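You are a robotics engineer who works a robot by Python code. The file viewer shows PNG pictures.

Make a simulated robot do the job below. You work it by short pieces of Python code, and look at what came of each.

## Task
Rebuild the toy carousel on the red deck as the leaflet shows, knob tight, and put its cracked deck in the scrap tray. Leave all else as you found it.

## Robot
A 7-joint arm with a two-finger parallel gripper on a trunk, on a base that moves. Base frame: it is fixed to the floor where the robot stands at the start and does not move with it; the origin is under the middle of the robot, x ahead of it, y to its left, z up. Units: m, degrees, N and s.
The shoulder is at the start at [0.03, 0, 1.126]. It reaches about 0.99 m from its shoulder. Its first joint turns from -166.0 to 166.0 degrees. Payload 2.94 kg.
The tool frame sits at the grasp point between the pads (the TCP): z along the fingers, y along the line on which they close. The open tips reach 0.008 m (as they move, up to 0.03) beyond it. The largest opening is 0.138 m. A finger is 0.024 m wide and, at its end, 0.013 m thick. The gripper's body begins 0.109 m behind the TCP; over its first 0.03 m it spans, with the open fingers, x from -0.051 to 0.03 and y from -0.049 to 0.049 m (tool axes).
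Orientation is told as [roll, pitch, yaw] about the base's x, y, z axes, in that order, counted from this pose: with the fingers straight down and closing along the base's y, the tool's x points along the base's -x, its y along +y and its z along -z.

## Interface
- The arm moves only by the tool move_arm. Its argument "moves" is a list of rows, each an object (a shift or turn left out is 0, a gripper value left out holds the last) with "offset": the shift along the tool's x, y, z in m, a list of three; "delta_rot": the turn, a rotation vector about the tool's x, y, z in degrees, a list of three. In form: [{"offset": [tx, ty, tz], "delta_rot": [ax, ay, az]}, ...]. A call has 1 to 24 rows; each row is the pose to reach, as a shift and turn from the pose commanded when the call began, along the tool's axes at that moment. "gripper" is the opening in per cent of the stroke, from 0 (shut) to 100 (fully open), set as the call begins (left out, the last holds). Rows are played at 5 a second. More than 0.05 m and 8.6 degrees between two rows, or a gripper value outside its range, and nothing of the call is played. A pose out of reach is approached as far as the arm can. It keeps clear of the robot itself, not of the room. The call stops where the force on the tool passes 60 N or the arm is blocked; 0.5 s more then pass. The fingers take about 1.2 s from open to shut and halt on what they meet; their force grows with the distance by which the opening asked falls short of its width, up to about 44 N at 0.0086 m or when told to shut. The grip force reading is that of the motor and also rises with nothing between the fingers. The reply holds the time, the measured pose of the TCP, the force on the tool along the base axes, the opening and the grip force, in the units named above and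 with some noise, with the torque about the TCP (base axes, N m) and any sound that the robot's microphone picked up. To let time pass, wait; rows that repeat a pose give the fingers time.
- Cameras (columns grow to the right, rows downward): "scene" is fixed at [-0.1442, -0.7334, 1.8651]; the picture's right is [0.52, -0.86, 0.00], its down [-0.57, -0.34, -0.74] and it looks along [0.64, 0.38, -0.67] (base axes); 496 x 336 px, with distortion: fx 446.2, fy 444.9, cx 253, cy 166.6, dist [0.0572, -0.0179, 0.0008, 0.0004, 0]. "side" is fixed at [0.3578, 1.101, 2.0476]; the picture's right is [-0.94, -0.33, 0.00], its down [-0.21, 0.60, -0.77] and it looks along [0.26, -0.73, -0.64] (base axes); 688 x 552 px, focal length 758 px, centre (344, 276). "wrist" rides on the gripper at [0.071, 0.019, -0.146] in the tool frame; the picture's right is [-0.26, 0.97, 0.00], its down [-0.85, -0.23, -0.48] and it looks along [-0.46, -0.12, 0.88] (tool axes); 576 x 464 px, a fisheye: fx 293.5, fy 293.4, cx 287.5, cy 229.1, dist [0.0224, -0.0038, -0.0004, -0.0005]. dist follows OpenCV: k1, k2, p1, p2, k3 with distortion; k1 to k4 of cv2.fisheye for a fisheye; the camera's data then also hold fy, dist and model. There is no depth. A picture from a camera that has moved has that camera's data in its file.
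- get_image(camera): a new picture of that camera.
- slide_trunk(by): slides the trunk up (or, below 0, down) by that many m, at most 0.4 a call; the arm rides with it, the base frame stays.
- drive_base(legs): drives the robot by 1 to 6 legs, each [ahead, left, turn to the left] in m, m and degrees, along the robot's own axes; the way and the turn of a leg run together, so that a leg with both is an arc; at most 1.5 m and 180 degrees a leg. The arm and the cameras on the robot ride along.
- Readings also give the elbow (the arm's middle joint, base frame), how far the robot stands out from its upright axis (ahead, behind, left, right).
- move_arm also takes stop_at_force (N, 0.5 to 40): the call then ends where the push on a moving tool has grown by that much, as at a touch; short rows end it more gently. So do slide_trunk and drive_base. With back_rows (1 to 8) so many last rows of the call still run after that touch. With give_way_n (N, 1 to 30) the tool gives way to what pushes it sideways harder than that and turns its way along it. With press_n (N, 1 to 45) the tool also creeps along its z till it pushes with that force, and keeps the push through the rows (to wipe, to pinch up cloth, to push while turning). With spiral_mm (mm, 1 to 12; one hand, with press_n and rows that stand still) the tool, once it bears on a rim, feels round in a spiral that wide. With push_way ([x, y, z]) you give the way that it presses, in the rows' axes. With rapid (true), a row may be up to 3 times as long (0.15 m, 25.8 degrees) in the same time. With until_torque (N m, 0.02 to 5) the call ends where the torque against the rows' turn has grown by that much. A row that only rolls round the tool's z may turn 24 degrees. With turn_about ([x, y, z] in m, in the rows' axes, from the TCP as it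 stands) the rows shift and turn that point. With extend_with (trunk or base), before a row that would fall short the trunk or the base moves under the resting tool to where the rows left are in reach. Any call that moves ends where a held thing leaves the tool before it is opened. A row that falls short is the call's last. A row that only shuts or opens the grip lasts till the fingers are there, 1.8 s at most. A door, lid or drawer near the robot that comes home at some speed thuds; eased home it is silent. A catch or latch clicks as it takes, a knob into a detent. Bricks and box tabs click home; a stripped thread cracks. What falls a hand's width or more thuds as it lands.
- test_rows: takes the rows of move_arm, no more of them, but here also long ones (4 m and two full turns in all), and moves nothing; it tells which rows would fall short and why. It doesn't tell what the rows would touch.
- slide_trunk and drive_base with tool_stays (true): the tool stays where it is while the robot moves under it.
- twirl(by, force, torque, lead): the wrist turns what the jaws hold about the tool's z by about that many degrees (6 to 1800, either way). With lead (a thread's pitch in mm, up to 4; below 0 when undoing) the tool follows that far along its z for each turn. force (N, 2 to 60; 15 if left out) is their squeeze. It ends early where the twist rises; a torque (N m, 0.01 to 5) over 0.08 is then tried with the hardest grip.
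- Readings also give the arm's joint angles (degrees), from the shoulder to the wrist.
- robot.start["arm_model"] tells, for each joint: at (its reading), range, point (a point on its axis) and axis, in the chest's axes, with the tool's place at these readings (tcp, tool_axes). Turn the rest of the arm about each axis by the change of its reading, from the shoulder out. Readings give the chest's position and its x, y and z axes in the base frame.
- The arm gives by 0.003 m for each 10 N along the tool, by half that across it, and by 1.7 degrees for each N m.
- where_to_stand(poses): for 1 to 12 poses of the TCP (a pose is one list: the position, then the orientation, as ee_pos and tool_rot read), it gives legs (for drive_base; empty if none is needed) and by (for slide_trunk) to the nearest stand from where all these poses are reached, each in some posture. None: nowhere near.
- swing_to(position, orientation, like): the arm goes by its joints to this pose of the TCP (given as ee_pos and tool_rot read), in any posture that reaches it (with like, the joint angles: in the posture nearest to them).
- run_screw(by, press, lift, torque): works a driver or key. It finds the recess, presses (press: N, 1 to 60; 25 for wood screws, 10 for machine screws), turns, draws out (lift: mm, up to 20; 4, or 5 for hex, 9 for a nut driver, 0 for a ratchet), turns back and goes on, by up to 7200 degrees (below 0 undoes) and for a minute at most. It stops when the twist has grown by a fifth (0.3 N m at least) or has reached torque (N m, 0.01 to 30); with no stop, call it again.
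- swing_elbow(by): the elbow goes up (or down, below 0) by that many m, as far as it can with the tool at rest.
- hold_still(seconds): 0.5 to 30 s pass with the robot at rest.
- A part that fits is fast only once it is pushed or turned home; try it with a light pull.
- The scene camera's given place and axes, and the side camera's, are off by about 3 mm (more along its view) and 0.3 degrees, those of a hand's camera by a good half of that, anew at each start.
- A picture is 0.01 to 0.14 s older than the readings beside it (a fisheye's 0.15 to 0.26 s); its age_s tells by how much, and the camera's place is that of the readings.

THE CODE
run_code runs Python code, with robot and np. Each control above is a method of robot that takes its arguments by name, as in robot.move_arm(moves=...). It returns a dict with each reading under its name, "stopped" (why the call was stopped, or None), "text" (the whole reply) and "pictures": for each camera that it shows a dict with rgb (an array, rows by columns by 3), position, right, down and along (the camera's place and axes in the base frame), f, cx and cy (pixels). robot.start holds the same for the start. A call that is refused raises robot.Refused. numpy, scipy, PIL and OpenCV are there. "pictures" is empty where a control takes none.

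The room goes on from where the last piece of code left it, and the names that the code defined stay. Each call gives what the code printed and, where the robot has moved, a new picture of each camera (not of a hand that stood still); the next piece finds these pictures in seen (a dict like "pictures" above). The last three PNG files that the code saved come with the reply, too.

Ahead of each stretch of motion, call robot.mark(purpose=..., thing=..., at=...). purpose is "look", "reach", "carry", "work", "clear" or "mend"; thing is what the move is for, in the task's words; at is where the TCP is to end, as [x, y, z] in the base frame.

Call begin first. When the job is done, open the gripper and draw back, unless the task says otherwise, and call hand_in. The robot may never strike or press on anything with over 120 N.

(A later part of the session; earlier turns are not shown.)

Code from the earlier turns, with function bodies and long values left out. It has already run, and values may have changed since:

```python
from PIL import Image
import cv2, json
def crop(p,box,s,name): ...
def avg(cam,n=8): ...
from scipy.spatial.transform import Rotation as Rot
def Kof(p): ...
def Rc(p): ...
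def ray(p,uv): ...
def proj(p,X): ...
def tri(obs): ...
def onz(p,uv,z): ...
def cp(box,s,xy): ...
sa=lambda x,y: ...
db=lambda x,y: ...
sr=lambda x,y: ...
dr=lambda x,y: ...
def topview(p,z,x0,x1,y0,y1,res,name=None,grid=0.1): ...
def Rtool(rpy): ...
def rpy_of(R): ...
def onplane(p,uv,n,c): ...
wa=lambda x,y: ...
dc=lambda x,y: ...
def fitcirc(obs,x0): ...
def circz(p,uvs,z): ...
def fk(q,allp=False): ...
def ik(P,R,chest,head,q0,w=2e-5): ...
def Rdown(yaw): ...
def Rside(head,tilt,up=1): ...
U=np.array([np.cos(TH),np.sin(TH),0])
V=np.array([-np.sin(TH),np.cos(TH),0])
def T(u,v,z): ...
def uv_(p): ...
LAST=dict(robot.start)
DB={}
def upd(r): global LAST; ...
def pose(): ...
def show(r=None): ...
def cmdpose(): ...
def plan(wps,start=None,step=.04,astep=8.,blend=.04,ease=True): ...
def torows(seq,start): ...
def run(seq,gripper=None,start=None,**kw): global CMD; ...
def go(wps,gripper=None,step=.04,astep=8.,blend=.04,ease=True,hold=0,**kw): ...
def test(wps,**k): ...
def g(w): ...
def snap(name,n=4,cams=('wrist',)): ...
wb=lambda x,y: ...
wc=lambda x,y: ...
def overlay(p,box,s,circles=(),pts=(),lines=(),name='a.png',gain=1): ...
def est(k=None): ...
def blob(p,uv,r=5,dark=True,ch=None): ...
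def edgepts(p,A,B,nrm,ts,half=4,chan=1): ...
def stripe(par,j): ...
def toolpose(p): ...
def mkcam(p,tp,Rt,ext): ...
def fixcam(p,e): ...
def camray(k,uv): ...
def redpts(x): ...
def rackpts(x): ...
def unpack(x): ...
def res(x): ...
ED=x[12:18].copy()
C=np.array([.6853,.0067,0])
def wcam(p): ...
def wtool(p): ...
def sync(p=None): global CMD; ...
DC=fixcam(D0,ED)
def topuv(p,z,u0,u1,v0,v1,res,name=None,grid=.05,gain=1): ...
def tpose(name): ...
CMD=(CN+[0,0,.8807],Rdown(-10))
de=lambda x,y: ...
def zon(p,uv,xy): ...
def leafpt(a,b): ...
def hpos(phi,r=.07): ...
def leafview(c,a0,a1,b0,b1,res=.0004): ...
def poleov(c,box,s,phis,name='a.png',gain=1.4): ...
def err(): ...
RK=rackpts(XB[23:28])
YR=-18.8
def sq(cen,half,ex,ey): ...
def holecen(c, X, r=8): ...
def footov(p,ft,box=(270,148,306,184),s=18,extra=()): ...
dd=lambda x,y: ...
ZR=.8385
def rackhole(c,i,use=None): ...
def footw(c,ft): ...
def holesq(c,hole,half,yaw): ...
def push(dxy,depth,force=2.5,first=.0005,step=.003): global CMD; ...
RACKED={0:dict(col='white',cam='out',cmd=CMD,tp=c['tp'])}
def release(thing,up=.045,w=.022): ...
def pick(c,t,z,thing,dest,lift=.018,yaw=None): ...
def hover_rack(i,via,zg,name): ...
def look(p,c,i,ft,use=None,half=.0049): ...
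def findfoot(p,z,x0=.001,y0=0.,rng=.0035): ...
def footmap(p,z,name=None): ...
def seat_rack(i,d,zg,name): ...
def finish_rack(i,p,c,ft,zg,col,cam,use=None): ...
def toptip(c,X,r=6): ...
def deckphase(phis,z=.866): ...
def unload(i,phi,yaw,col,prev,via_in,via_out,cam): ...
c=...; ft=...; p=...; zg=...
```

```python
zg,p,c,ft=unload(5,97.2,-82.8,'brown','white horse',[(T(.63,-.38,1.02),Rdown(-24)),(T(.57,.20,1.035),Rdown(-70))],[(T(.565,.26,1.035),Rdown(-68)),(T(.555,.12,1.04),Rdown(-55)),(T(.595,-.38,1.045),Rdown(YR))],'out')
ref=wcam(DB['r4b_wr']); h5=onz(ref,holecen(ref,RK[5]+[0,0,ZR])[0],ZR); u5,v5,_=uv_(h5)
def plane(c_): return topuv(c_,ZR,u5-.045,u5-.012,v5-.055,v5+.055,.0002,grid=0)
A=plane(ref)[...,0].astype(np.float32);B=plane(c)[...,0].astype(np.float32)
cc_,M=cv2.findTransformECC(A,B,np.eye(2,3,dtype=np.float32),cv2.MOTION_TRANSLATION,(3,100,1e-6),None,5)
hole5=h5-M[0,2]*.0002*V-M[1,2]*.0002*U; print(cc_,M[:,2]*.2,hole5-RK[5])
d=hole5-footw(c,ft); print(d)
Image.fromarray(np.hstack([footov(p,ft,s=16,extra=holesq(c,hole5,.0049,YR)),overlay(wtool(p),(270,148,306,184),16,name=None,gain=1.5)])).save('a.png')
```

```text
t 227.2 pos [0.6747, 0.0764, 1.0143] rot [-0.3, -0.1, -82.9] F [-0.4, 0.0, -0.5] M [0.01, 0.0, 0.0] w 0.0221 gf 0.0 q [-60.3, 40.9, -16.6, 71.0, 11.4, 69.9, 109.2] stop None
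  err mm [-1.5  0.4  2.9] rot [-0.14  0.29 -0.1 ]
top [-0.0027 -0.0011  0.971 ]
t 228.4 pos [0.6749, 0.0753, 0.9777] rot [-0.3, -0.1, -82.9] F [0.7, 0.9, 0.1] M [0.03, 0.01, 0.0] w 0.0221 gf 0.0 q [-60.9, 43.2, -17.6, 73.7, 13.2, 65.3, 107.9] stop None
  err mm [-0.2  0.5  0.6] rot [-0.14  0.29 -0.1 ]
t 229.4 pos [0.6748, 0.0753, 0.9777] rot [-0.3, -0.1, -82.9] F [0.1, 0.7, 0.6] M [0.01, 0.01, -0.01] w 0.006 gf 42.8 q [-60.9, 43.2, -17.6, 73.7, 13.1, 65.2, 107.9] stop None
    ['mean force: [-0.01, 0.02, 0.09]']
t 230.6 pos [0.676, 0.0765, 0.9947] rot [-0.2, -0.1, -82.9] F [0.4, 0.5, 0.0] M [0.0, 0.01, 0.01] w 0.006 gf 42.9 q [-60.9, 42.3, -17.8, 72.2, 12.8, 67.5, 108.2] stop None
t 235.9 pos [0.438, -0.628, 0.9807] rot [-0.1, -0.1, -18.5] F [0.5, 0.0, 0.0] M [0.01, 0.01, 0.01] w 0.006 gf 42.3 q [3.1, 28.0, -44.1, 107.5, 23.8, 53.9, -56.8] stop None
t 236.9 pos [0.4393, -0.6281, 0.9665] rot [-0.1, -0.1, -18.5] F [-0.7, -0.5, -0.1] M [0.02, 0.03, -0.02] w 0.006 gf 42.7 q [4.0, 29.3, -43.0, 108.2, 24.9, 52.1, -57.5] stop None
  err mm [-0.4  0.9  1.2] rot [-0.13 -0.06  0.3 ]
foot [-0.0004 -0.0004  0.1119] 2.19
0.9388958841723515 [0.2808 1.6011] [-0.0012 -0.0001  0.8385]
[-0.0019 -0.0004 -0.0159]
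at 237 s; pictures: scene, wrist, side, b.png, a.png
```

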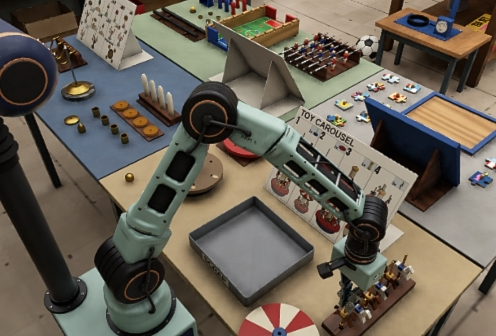

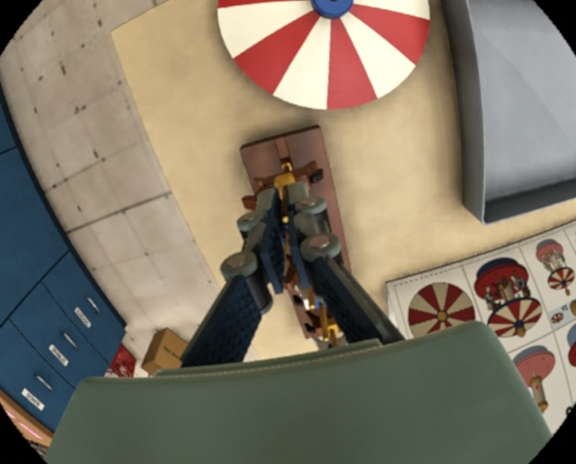

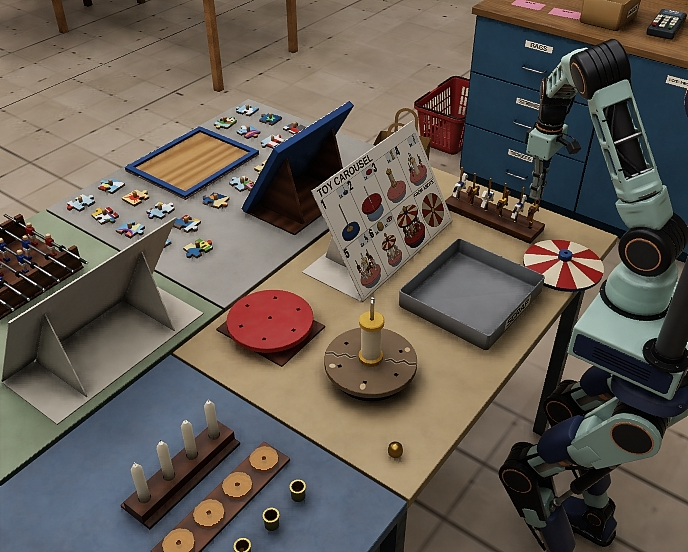

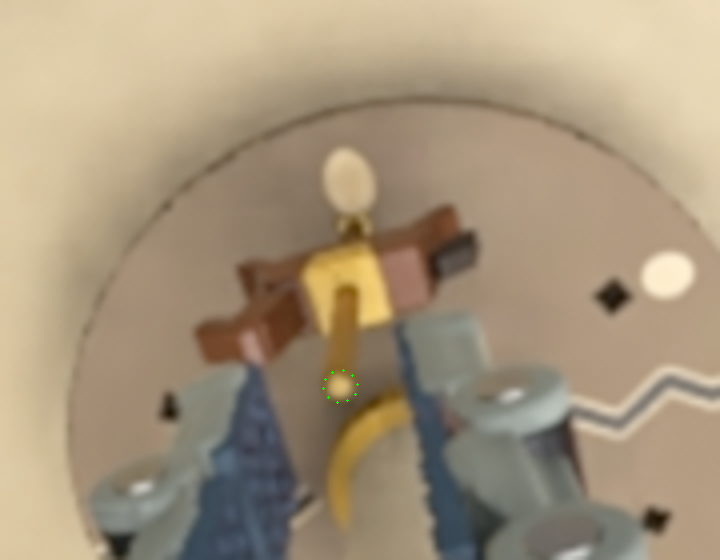

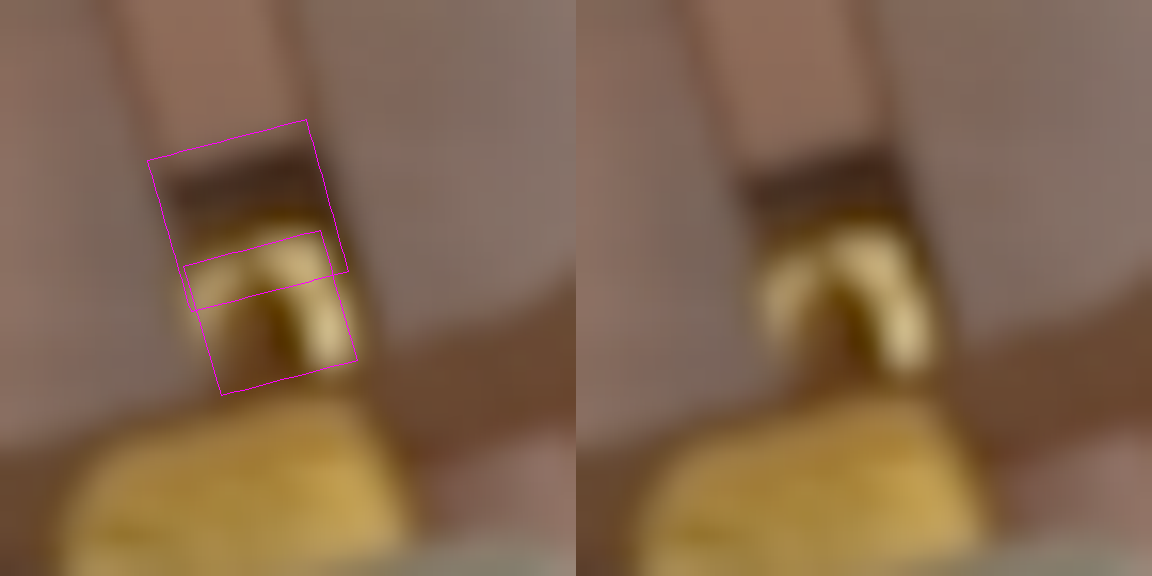

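```python
d=hole5+.0012*U+.0004*V-footw(c,ft); print(d)
ok,p=seat_rack(5,d,zg,'r5b'); c=wcam(p); print(ok)
if ok: RACKED[5]=dict(col='brown',cam='out',cmd=CMD,tp=c['tp'])
s_=snap('r5b',8,('side',)); crop(s_,(430,150,570,260),8,'b.png'); crop(s_,(310,285,440,410),8,'a.png')
```

```text
[-0.0007 -0.0003 -0.0159]
  push: went 0.019 stopped True pos [0.4397, -0.6283, 0.9465] F [0.4, 0.7, 1.4] M [0.02, 0.02, 0.0] w 0.006 t 239.4 []
  seated? z-exp mm 0.4
True
at 239 s; pictures: scene, wrist, side, b.png, a.png
```

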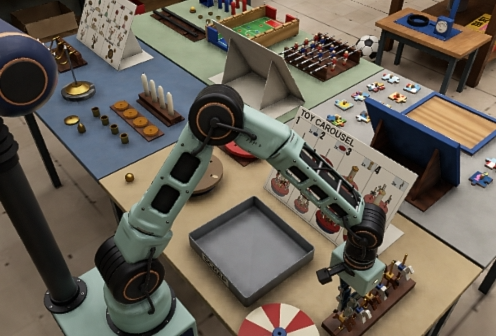

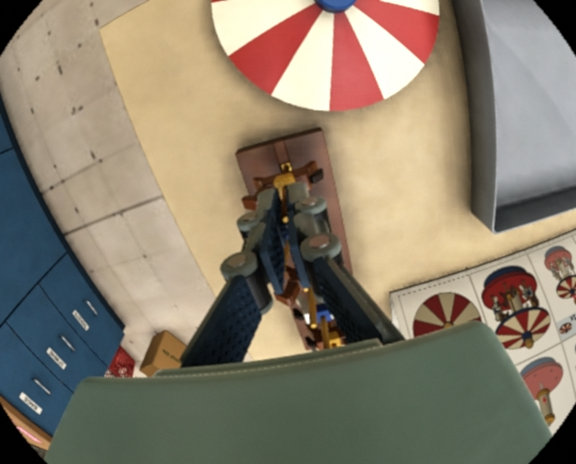

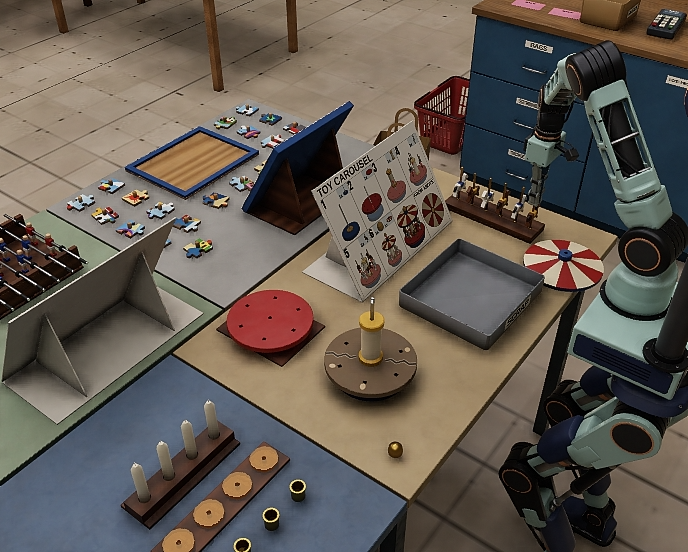

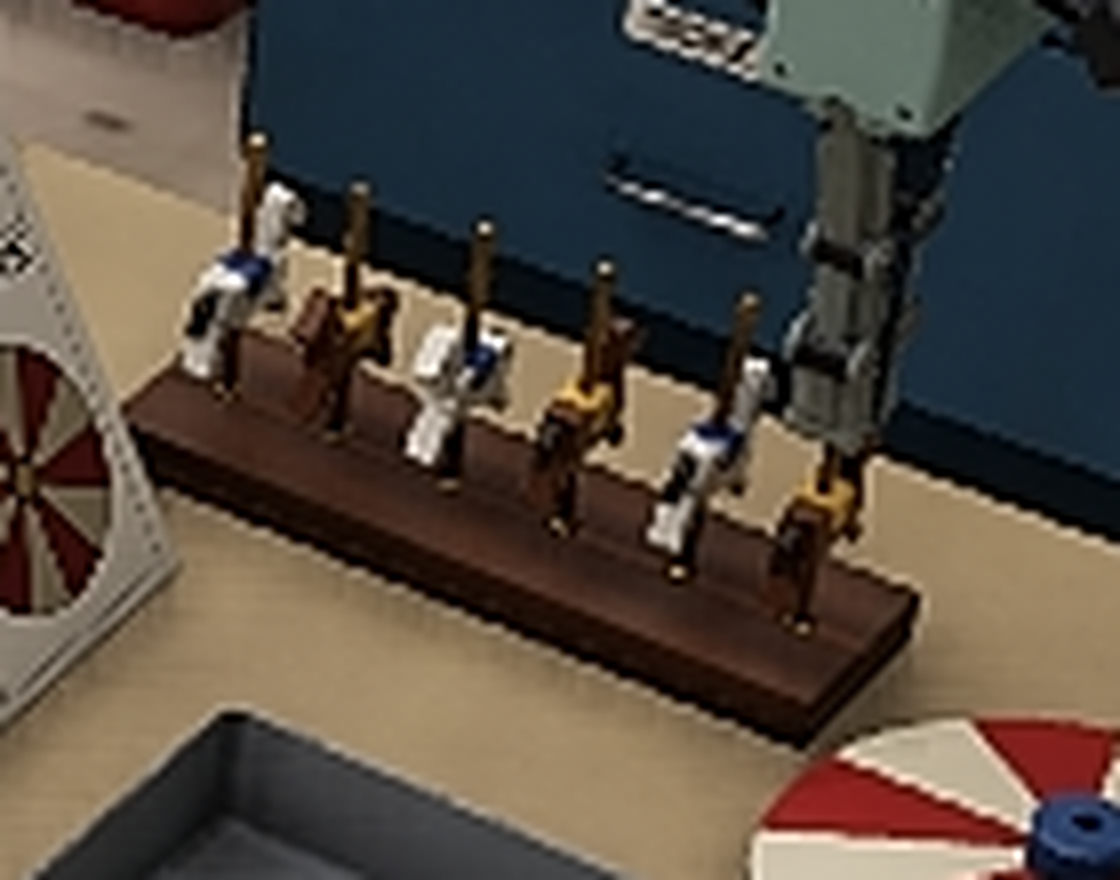

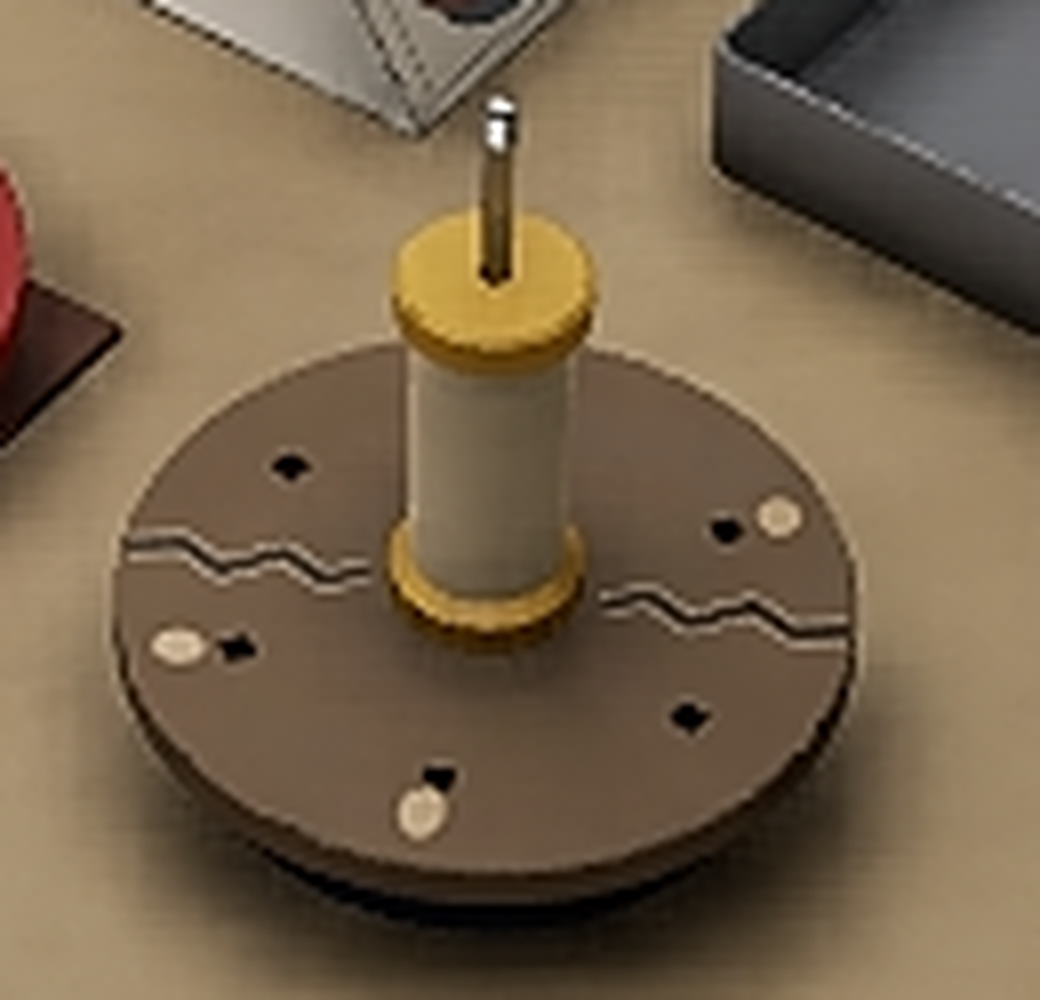

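```python
a=release('brown horse')
go([(a,None)],ease=False)
robot.mark(purpose='reach',thing='carousel column',at=[C[0],C[1],.997])
go([(T(.60,-.25,1.08),None),(T(.645,.15,1.10),None),(C+[0,0,1.095],None),(C+[0,0,1.03],None)],gripper=g(.072),blend=.02,hold=1); err()
p=snap('col1',6); c=wcam(p)
overlay(c,(190,80,390,280),5,[(C[0],C[1],.983,.025,40),(C[0],C[1],1.04,.004,12),(C[0],C[1],.866,.1,90),(C[0],C[1],.876,.025,40)],gain=1.3);
dg=lambda x,y:cp((310,285),8,(x,y))
print('base front',np.hypot(*(onz(DC,dg(480,925),.823)-C)[:2]),'deck lower edge',[np.hypot(*(onz(DC,dg(480,903),z)-C)[:2]) for z in(.852,.854,.856)],'top',np.hypot(*(onz(DC,dg(480,873),.866)-C)[:2]))
```

```text
t 240.8 pos [0.4382, -0.6278, 0.9931] rot [-0.1, -0.1, -18.5] F [0.8, -0.5, -0.8] M [0.0, 0.0, 0.02] w 0.0219 gf 0.0 q [3.0, 26.6, -43.8, 106.9, 22.2, 55.1, -55.3] stop None
t 245.5 pos [0.6823, 0.007, 1.0301] rot [-0.1, -0.1, -18.6] F [-0.6, 0.1, -1.8] M [0.0, 0.02, -0.03] w 0.072 gf 0.1 q [-56.7, 35.6, -19.4, 78.2, 11.8, 68.2, 37.9] stop None
  err mm [-2.2  0.2  0.2] rot [-0.13 -0.06  0.2 ]
base front 0.0795383437569943 deck lower edge [np.float64(0.09723811585429197), np.float64(0.09898226101658172), np.float64(0.1007264093983785)] top 0.09937512312905157
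at 245 s; pictures: scene, wrist, side, a.png
```

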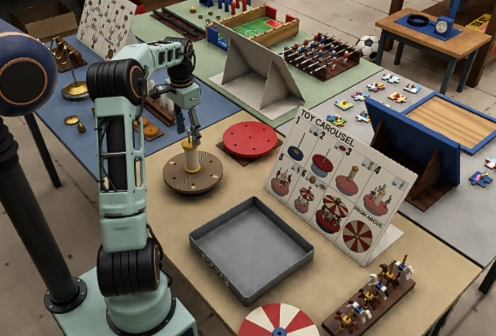

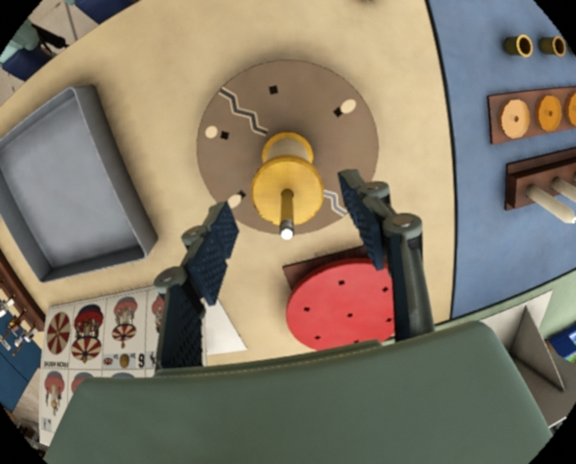

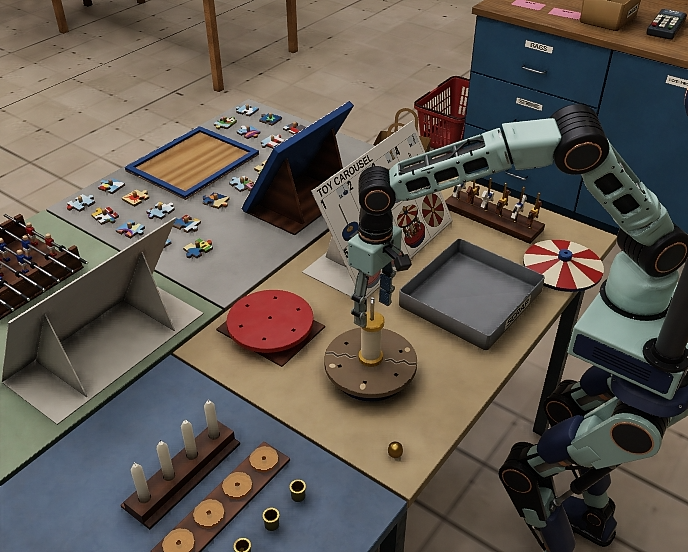

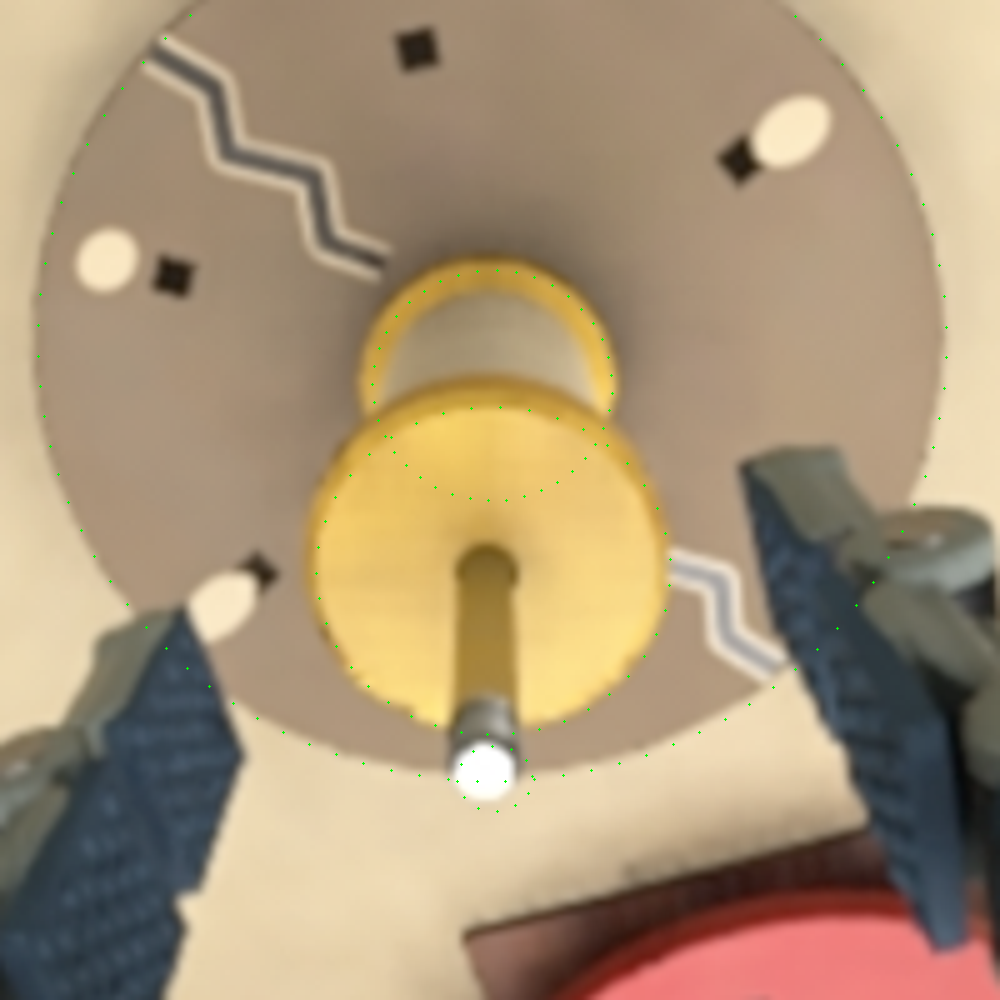

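```python
C1=C-.0008*V
go([(C1+[.0006,0,.9975],None)],step=.015,hold=1); err()
run([CMD],gripper=g(.036)); show(); 
p=snap('col2',6); zcol=toolpose(p)[0][2]; print(toolpose(p)[0])
CL=T(.66,-.355,0)
robot.mark(purpose='carry',thing='carousel column',at=[CL[0],CL[1],.955])
r=go([(CMD[0]+[0,0,.188],None)],step=.01,ease=False,stop_at_force=8,hold=2); 
p=snap('col3',6,('wrist','side'))
i1=overlay(DB['col2_wr'],(220,110,360,270),4,name=None); i2=overlay(p,(220,110,360,270),4,name=None)
Image.fromarray(np.hstack([i1,i2])).save('a.png'); crop(DB['col3_si'],(310,210,440,410),6,'b.png')
```

```text
t 246.7 pos [0.6866, 0.0061, 0.997] rot [-0.1, -0.1, -18.6] F [0.3, -0.3, 0.3] M [0.04, 0.03, 0.02] w 0.072 gf 0.1 q [-56.1, 37.7, -18.7, 80.2, 12.3, 64.1, 37.2] stop None
  err mm [ 1.1 -0.2 -0.1] rot [-0.13 -0.06  0.2 ]
t 247.7 pos [0.6859, 0.0054, 0.9968] rot [-0.1, -0.1, -18.6] F [0.0, 1.7, 0.5] M [0.0, -0.01, -0.01] w 0.0517 gf 44.0 q [-56.1, 37.7, -18.6, 80.2, 12.4, 64.1, 37.2] stop None
    ['mean force: [-0.04, 0.56, 0.06]']
[0.6861 0.0056 0.9972]
t 255.8 pos [0.6855, 0.0089, 1.1847] rot [0.1, 0.2, -18.6] F [0.4, 0.4, -1.0] M [0.0, -0.02, 0.03] w 0.0517 gf 43.9 q [-53.7, 33.2, -18.5, 55.8, 10.2, 92.4, 40.1] stop None
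    ['mean force: [-0.05, -0.09, -0.27]']
at 256 s; pictures: scene, wrist, side, a.png, b.png
```

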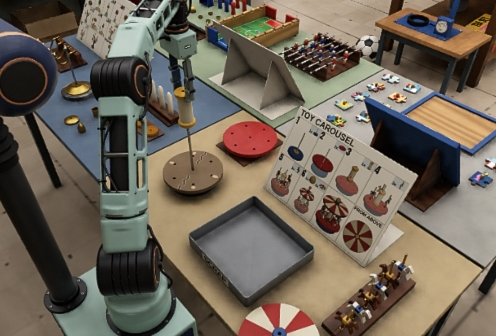

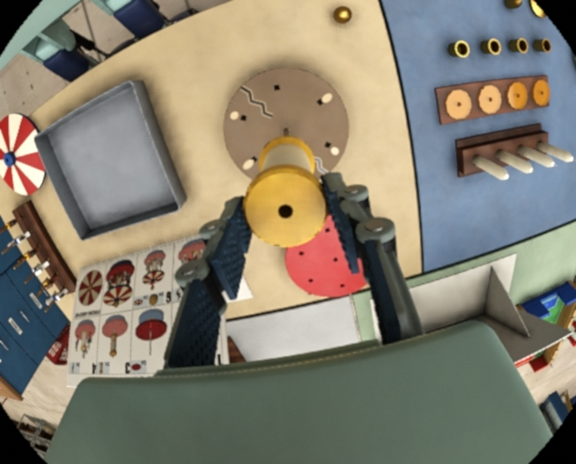

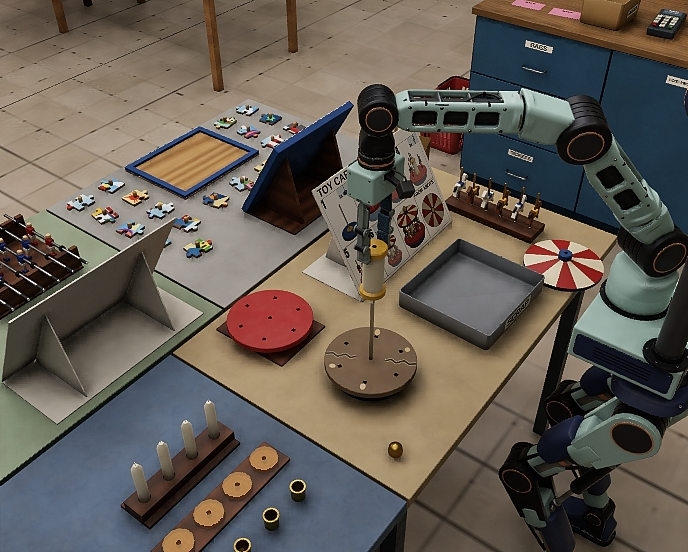

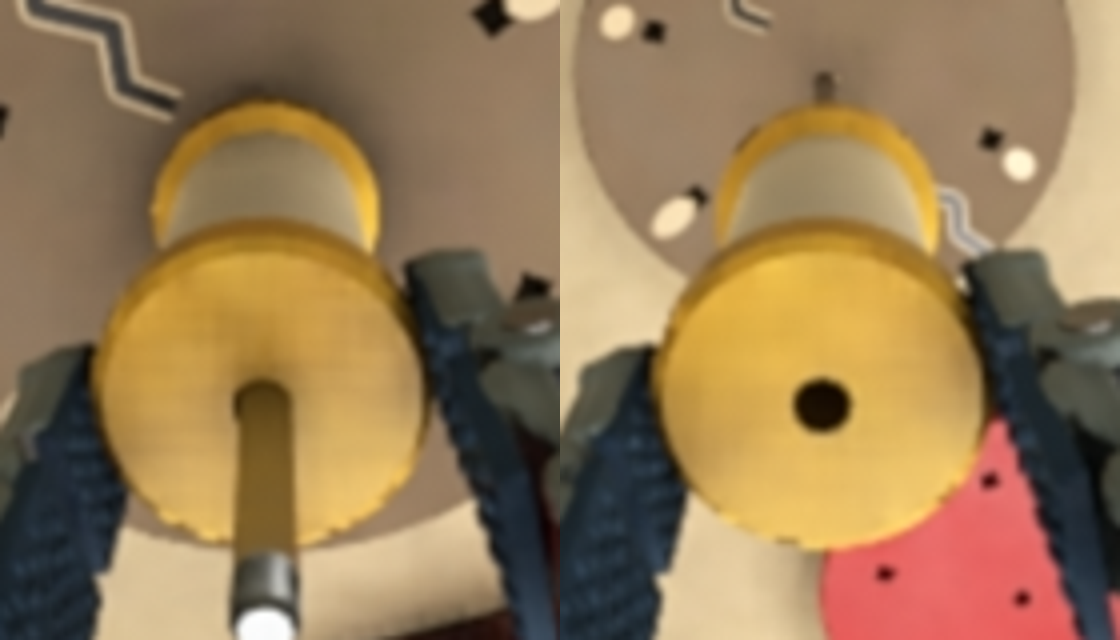

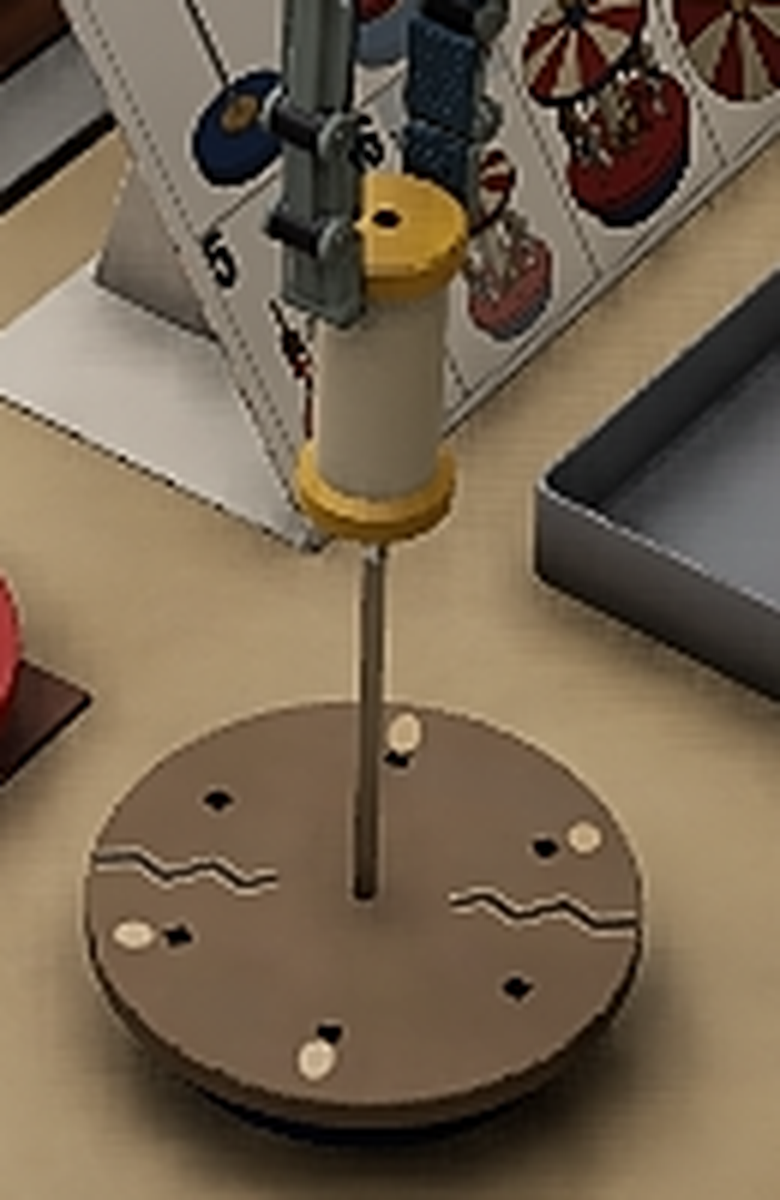

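```python
go([(T(.655,.12,1.188),None),(CL+[0,0,1.06],None),(CL+[0,0,.972],None)],blend=.03); err()
r=push([0,0],.028,force=2.5,first=.004,step=.004)
p=snap('col4',4,('wrist','side')); print(toolpose(p)[0]); COL_SET=(CMD,toolpose(p)[0])
crop(DB['col4_si'],(430,130,570,270),7,'b.png')
```

```text
t 259.9 pos [0.5219, -0.5355, 0.9714] rot [0.1, 0.1, -18.6] F [0.0, 0.1, -1.3] M [0.02, -0.01, 0.0] w 0.0517 gf 43.8 q [-7.5, 25.2, -36.6, 110.0, 19.0, 51.1, -37.2] stop None
  err mm [-0.7  1.7  0.1] rot [0.13 0.06 0.2 ]
  push: went 0.0247 stopped True pos [0.5231, -0.5368, 0.9478] F [0.1, -0.4, 0.5] M [0.01, -0.03, 0.01] w 0.0517 t 262.0 []
[ 0.5235 -0.5371  0.9479]
at 262 s; pictures: scene, wrist, side, b.png
```

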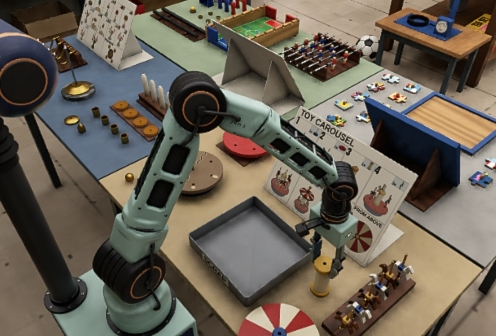

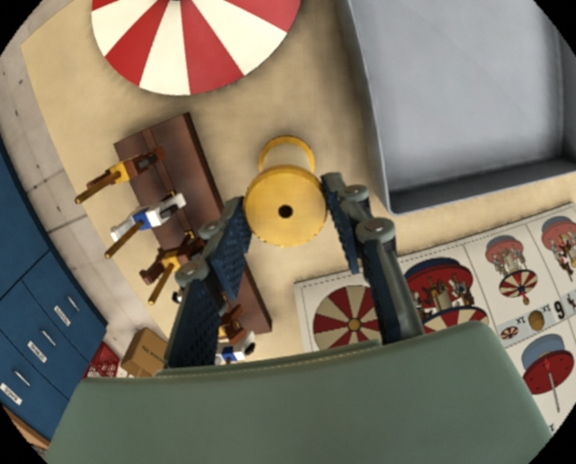

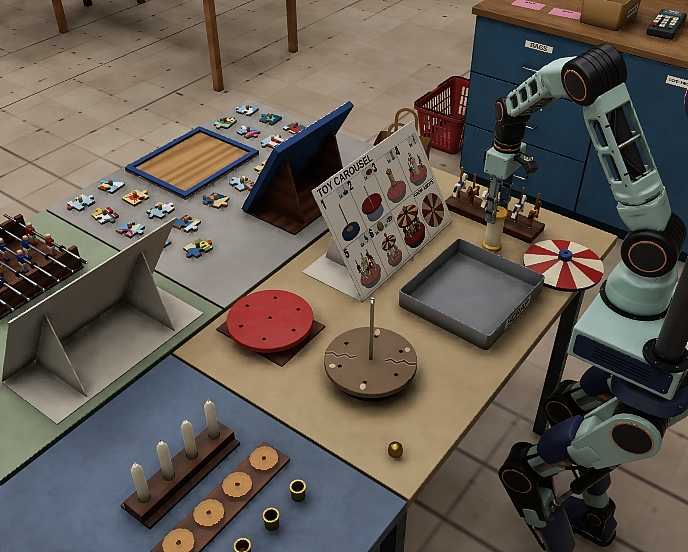

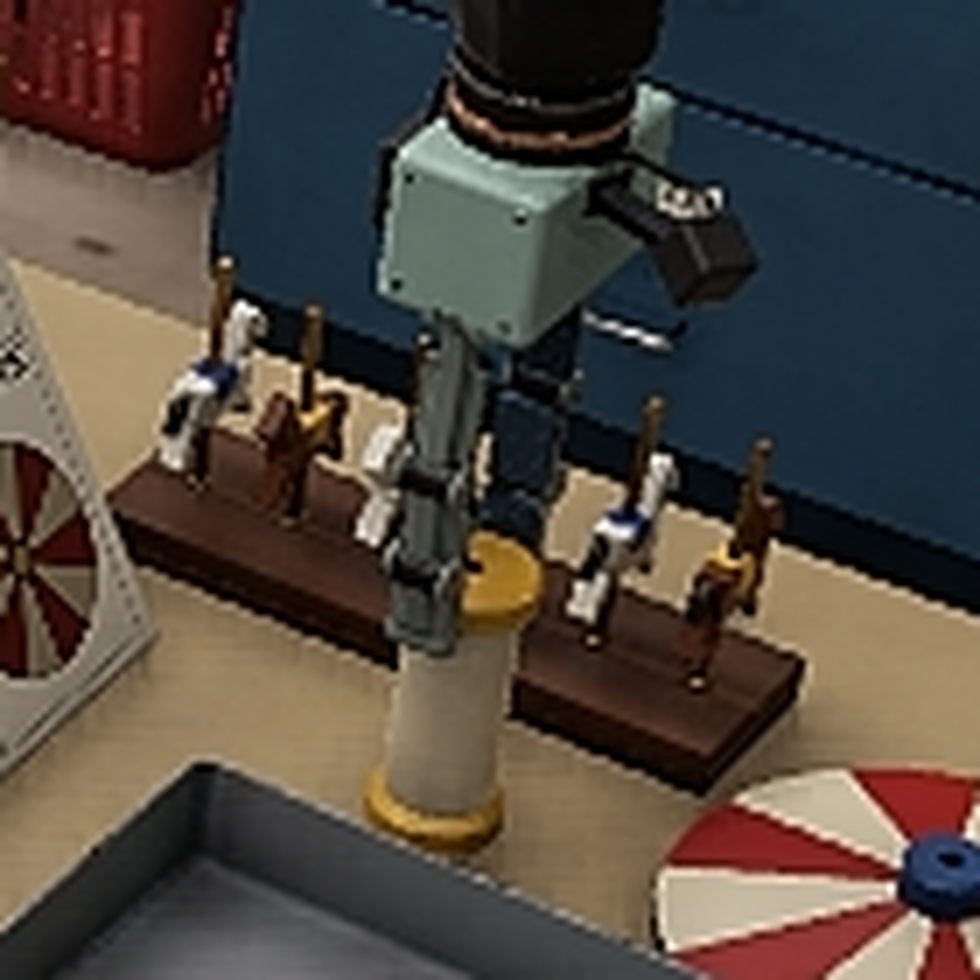

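```python
ZT=.8175
def boxl(tp,Rt,x0,x1,y0,y1,z0,z1):
    cs={(a,b,c_):tp+Rt@[x,y,z] for a,x in enumerate((x0,x1)) for b,y in enumerate((y0,y1)) for c_,z in enumerate((z0,z1))}
    return [(cs[k],cs[l]) for k in cs for l in cs if k<l and sum(abs(np.array(k)-l))==1]
tp,Rt=toolpose(DB['col4_wr']); sc_=fixcam(DB['col4_si'],ED)
i1=overlay(sc_,(465,95,550,235),7,lines=boxl(tp,Rt,-.031,.031,-.049,.049,-.109,-.165),pts=[tp+Rt@[0,0,z] for z in(0,-.272)],name=None,gain=1.3)
tp,Rt=toolpose(DB['k8_wr']); sc_=fixcam(DB['k8_si'],ED)
i2=overlay(sc_,(360,330,445,470),7,lines=boxl(tp,Rt,-.031,.031,-.049,.049,-.109,-.165),pts=[tp+Rt@[0,0,z] for z in(0,-.272)],name=None,gain=1.3)
Image.fromarray(np.hstack([i1,i2])).save('a.png')
tp,Rt=toolpose(DB['c1_wr']); sc_=fixcam(DB['c1_si'],ED)
i1=overlay(sc_,(335,130,425,310),6,lines=boxl(tp,Rt,-.031,.031,-.049,.049,-.109,-.165),pts=[tp+Rt@[0,0,z] for z in(0,-.272)],name=None,gain=1.3)
tp,Rt=toolpose(DB['h0d_wr']); sc_=fixcam(DB['h0d_si'],ED)
i2=overlay(sc_,(335,160,425,340),6,lines=boxl(tp,Rt,-.031,.031,-.049,.049,-.109,-.165),pts=[tp+Rt@[0,0,z] for z in(0,-.272)],name=None,gain=1.3)
Image.fromarray(np.hstack([i1,i2])).save('b.png')
```

```text
at 262 s; pictures: a.png, b.png
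```

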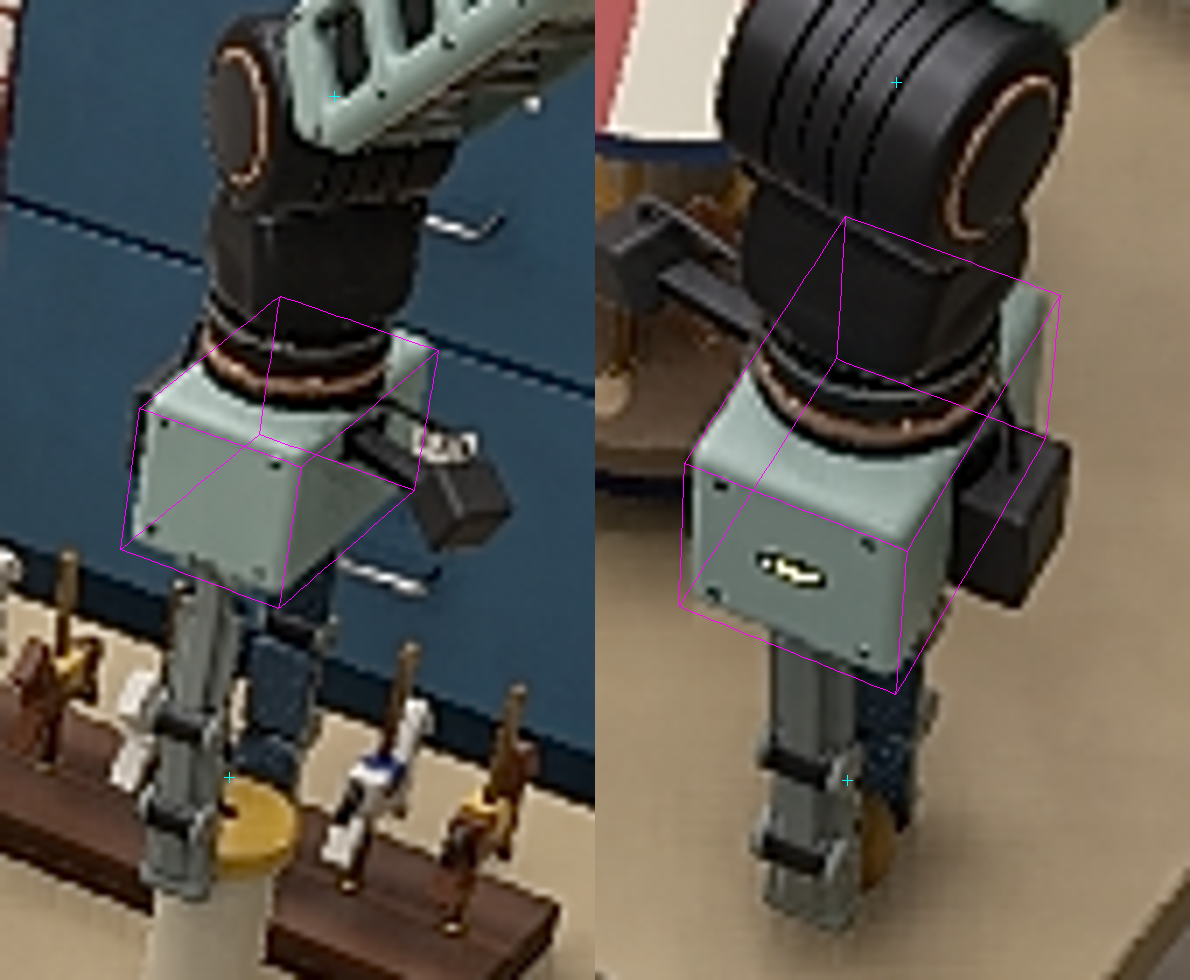

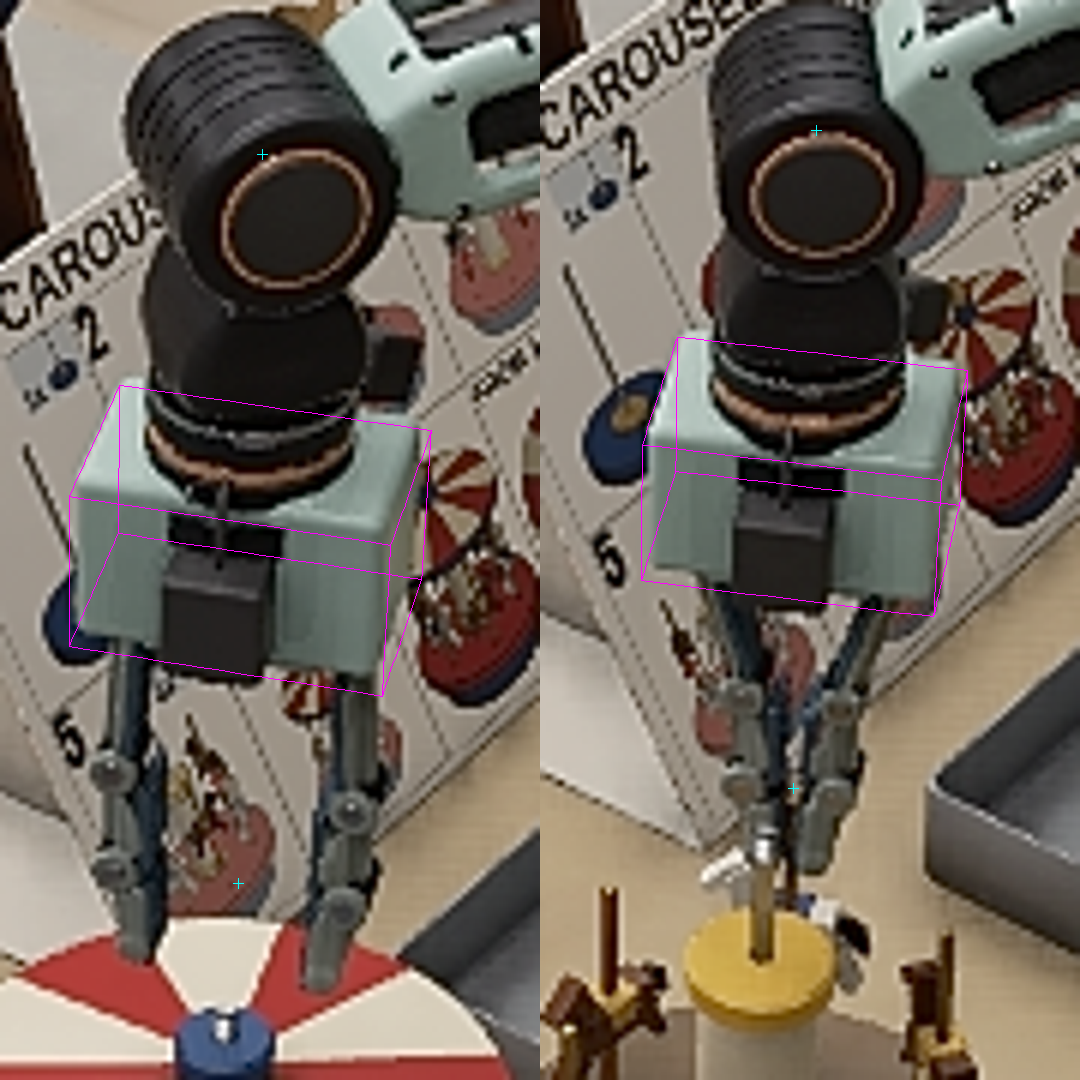

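```python
a=release('carousel column',up=.07,w=.072)
go([(a,None)],step=.03)
def Rs(headT,tilt): return Rside(headT-17.5,tilt,1)
robot.mark(purpose='reach',thing='cracked deck',at=list(T(.542,.212,.863)))
b0=np.array(LAST['chest position']); pre=CMD
r=upd(robot.drive_base(legs=[[-.235,.335,0]])); print(r['text'])
b1=np.array(LAST['chest position']); print(uv_(b1))
CMD=pose()
test([(T(.47,.17,.95),Rs(0,12)),(T(.495,.212,.868),Rs(0,5.5)),(T(.542,.212,.863),Rs(0,5)),(T(.542,.212,1.065),Rs(0,0)),(T(.535,-.07,.90),Rs(-47,20)),(T(.535,-.07,.86),Rs(-47,45)),(T(.55,.3,1.1),Rs(-30,20)),(T(.823,.285,.85),Rs(-27.5,10)),(T(.823,.285,1.07),Rs(-27.5,0))])
```

```text
t 263.9 pos [0.5233, -0.5355, 1.0176] rot [0.1, 0.0, -18.7] F [0.3, -0.2, -0.1] M [0.0, 0.01, -0.02] w 0.072 gf 0.1 q [-8.6, 21.0, -37.5, 107.0, 15.1, 57.0, -33.8] stop None
time: 267.2
ee_pos: [0.392, -0.1438, 1.0175]
tool_rot: [0.0, 0.0, -18.7]
force: [-0.4, 1.1, 0.6]
moment: [-0.03, 0.0, 0.0]
grip_width: 0.072
grip_force: 0.0
joint angles: [-8.7, 21.0, -37.5, 107.1, 15.1, 57.0, -33.8]
elbow: [0.1946, 0.0948, 1.4542]
trunk travel left (down, up): [-0.346, 0.108]
robot x, y, heading: [0.0202, 0.151, -17.1]
stands out: [0.496, 0.283, 0.283, 0.283]
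chest position: [0.0175, 0.1513, 1.1255]
chest axes: [[0.9553, -0.2955, 0.0007], [0.2955, 0.9553, -0.0008], [-0.0004, 0.001, 1.0]]
[-0.0288  0.1496  1.1255]
would fall short: row 1, 2, 3, 4, 5, 6 (row 1: joint 4 at its end (1 is at the shoulder); short by 0.073 m and 39.0 degrees; another posture of the arm reaches the last pose; with extend_with the robot looks for a place from which the rows are in reach)
at 267 s; pictures: scene, wrist, side
```

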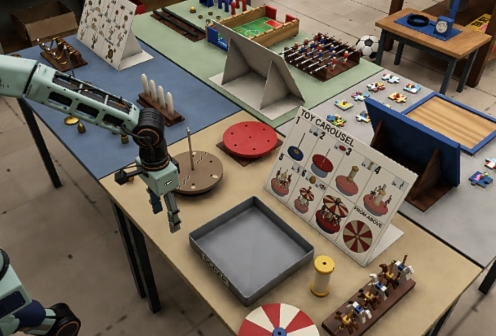

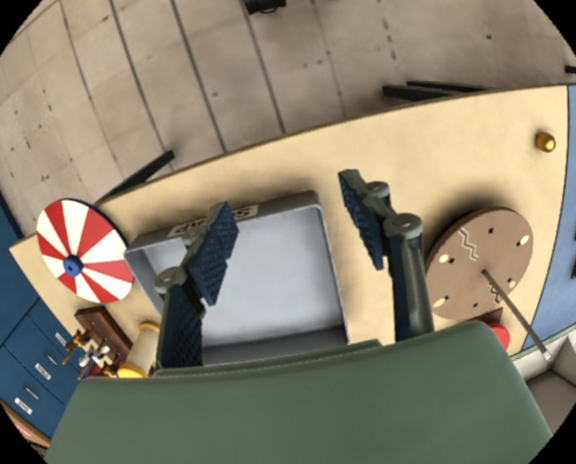

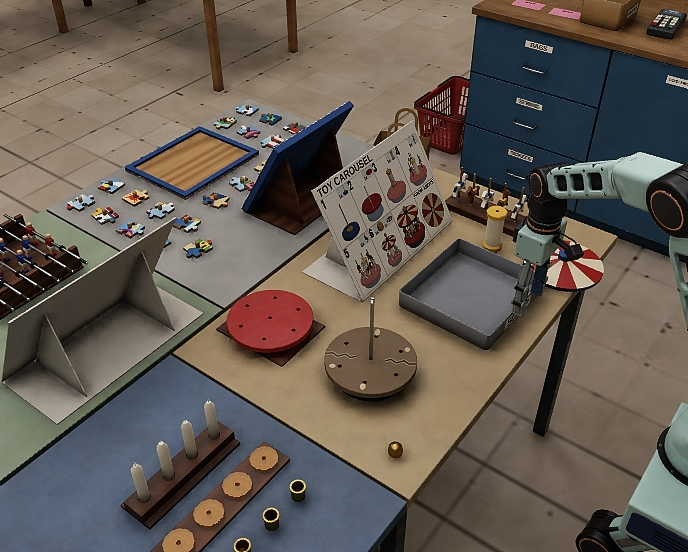

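```python
CH=np.array(LAST['chest position']); HD=-17.19; RH=Rot.from_euler('z',HD,degrees=True).as_matrix()
qn=np.array(LAST['joint angles'])
def fkw(q):
    P_,R_,pts=fk(q,True); return CH+RH@P_,RH@R_,CH+pts@RH.T
for nm,P_,R_ in [('pre',T(.50,.212,.875),Rs(0,6)),('A',T(.542,.212,.863),Rs(0,5)),('B',T(.542,.212,1.065),Rs(0,0)),('C',T(.535,-.07,.90),Rs(-47,20)),('C2',T(.535,-.07,.86),Rs(-47,45)),('D',T(.823,.285,.85),Rs(-27.5,10)),('E',T(.823,.285,1.07),Rs(-27.5,0))]:
    for seed in([-10,45,0,125,0,-95,90.],[-10,45,-30,125,-10,-95,70.]):
        q,e=ik(P_,R_,CH,HD,np.array(seed)); print(nm,q.round(0),round(e,4),'elbow',uv_(fkw(q)[2][3]).round(2))
qt,e=ik(T(.50,.212,.885),Rs(0,7),CH,HD,np.array([-10,45,-20,125,0,-95,80.])); print(qt)
for s_ in np.linspace(0,1,11):
    P_,R_,pts=fkw(qn+(qt-qn)*s_); print(round(s_,1),uv_(P_).round(3),'wrist',uv_(pts[5]).round(3),'z',uv_(R_[:,2]).round(2))
```

```text
pre [  -9.   67.    5.  137.   12. -108.   91.] 0.0 elbow [0.34 0.21 1.24]
pre [  -9.   67.    5.  137.   12. -108.   90.] 0.0 elbow [0.34 0.21 1.24]
A [  -9.   68.    3.  129.   11. -102.   90.] 0.0 elbow [0.34 0.21 1.23]
A [  -9.   68.    3.  129.   11. -102.   90.] 0.0 elbow [0.34 0.21 1.23]
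B [-11.  32.   2. 144.  13. -87.  88.] 0.0 elbow [0.22 0.19 1.41]
B [-19.  32.  -7. 144.  14. -86.  93.] 0.0 elbow [0.21 0.22 1.41]
C [  6.  49.   1. 126.  43. -66.  85.] 0.0 elbow [0.29 0.12 1.34]
C [ -0.  49.  -6. 126.  44. -63.  90.] 0.0 elbow [0.29 0.15 1.34]
C2 [  0.  42. -13. 120.  48. -25.  79.] 0.0 elbow [0.27 0.14 1.37]
C2 [ -7.  44. -21. 120.  42. -21.  88.] 0.0 elbow [0.27 0.17 1.36]
D [-13.  89.  26.  47.  47. -65.  40.] 0.0 elbow [0.35 0.25 1.1 ]
D [-15.  88.  20.  47.  52. -63.  42.] 0.0 elbow [0.35 0.26 1.11]
E [-12.  66.  22.  64.  50. -70.  38.] 0.0 elbow [0.33 0.24 1.25]
E [-16.  64.  15.  64.  55. -67.  40.] 0.0 elbow [0.32 0.25 1.25]
[ -11.7205   63.6236    2.5966  138.6125   13.8608 -105.1394   92.9422]
0.0 [ 0.417 -0.017  1.016] wrist [ 0.417 -0.018  1.288] z [-0.  0. -1.]
0.1 [ 0.458 -0.021  0.969] wrist [0.427 0.01  1.237] z [ 0.11 -0.11 -0.99]
0.2 [ 0.493 -0.017  0.928] wrist [0.43  0.038 1.187] z [ 0.23 -0.2  -0.95]
0.3 [ 0.523 -0.006  0.895] wrist [0.424 0.065 1.138] z [ 0.36 -0.26 -0.89]
0.4 [0.546 0.014 0.869] wrist [0.412 0.092 1.092] z [ 0.5  -0.29 -0.82]
0.5 [0.561 0.04  0.851] wrist [0.392 0.117 1.05 ] z [ 0.62 -0.28 -0.73]
0.6 [0.567 0.072 0.841] wrist [0.367 0.14  1.012] z [ 0.74 -0.25 -0.63]
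0.7 [0.564 0.107 0.839] wrist [0.337 0.161 0.98 ] z [ 0.83 -0.2  -0.52]
0.8 [0.551 0.144 0.846] wrist [0.304 0.18  0.953] z [ 0.91 -0.13 -0.39]
0.9 [0.53  0.18  0.862] wrist [0.268 0.197 0.933] z [ 0.96 -0.06 -0.26]
1.0 [0.5   0.212 0.885] wrist [0.23  0.212 0.918] z [ 0.99  0.   -0.12]
at 267 s; pictures: none, as the robot has not moved
```

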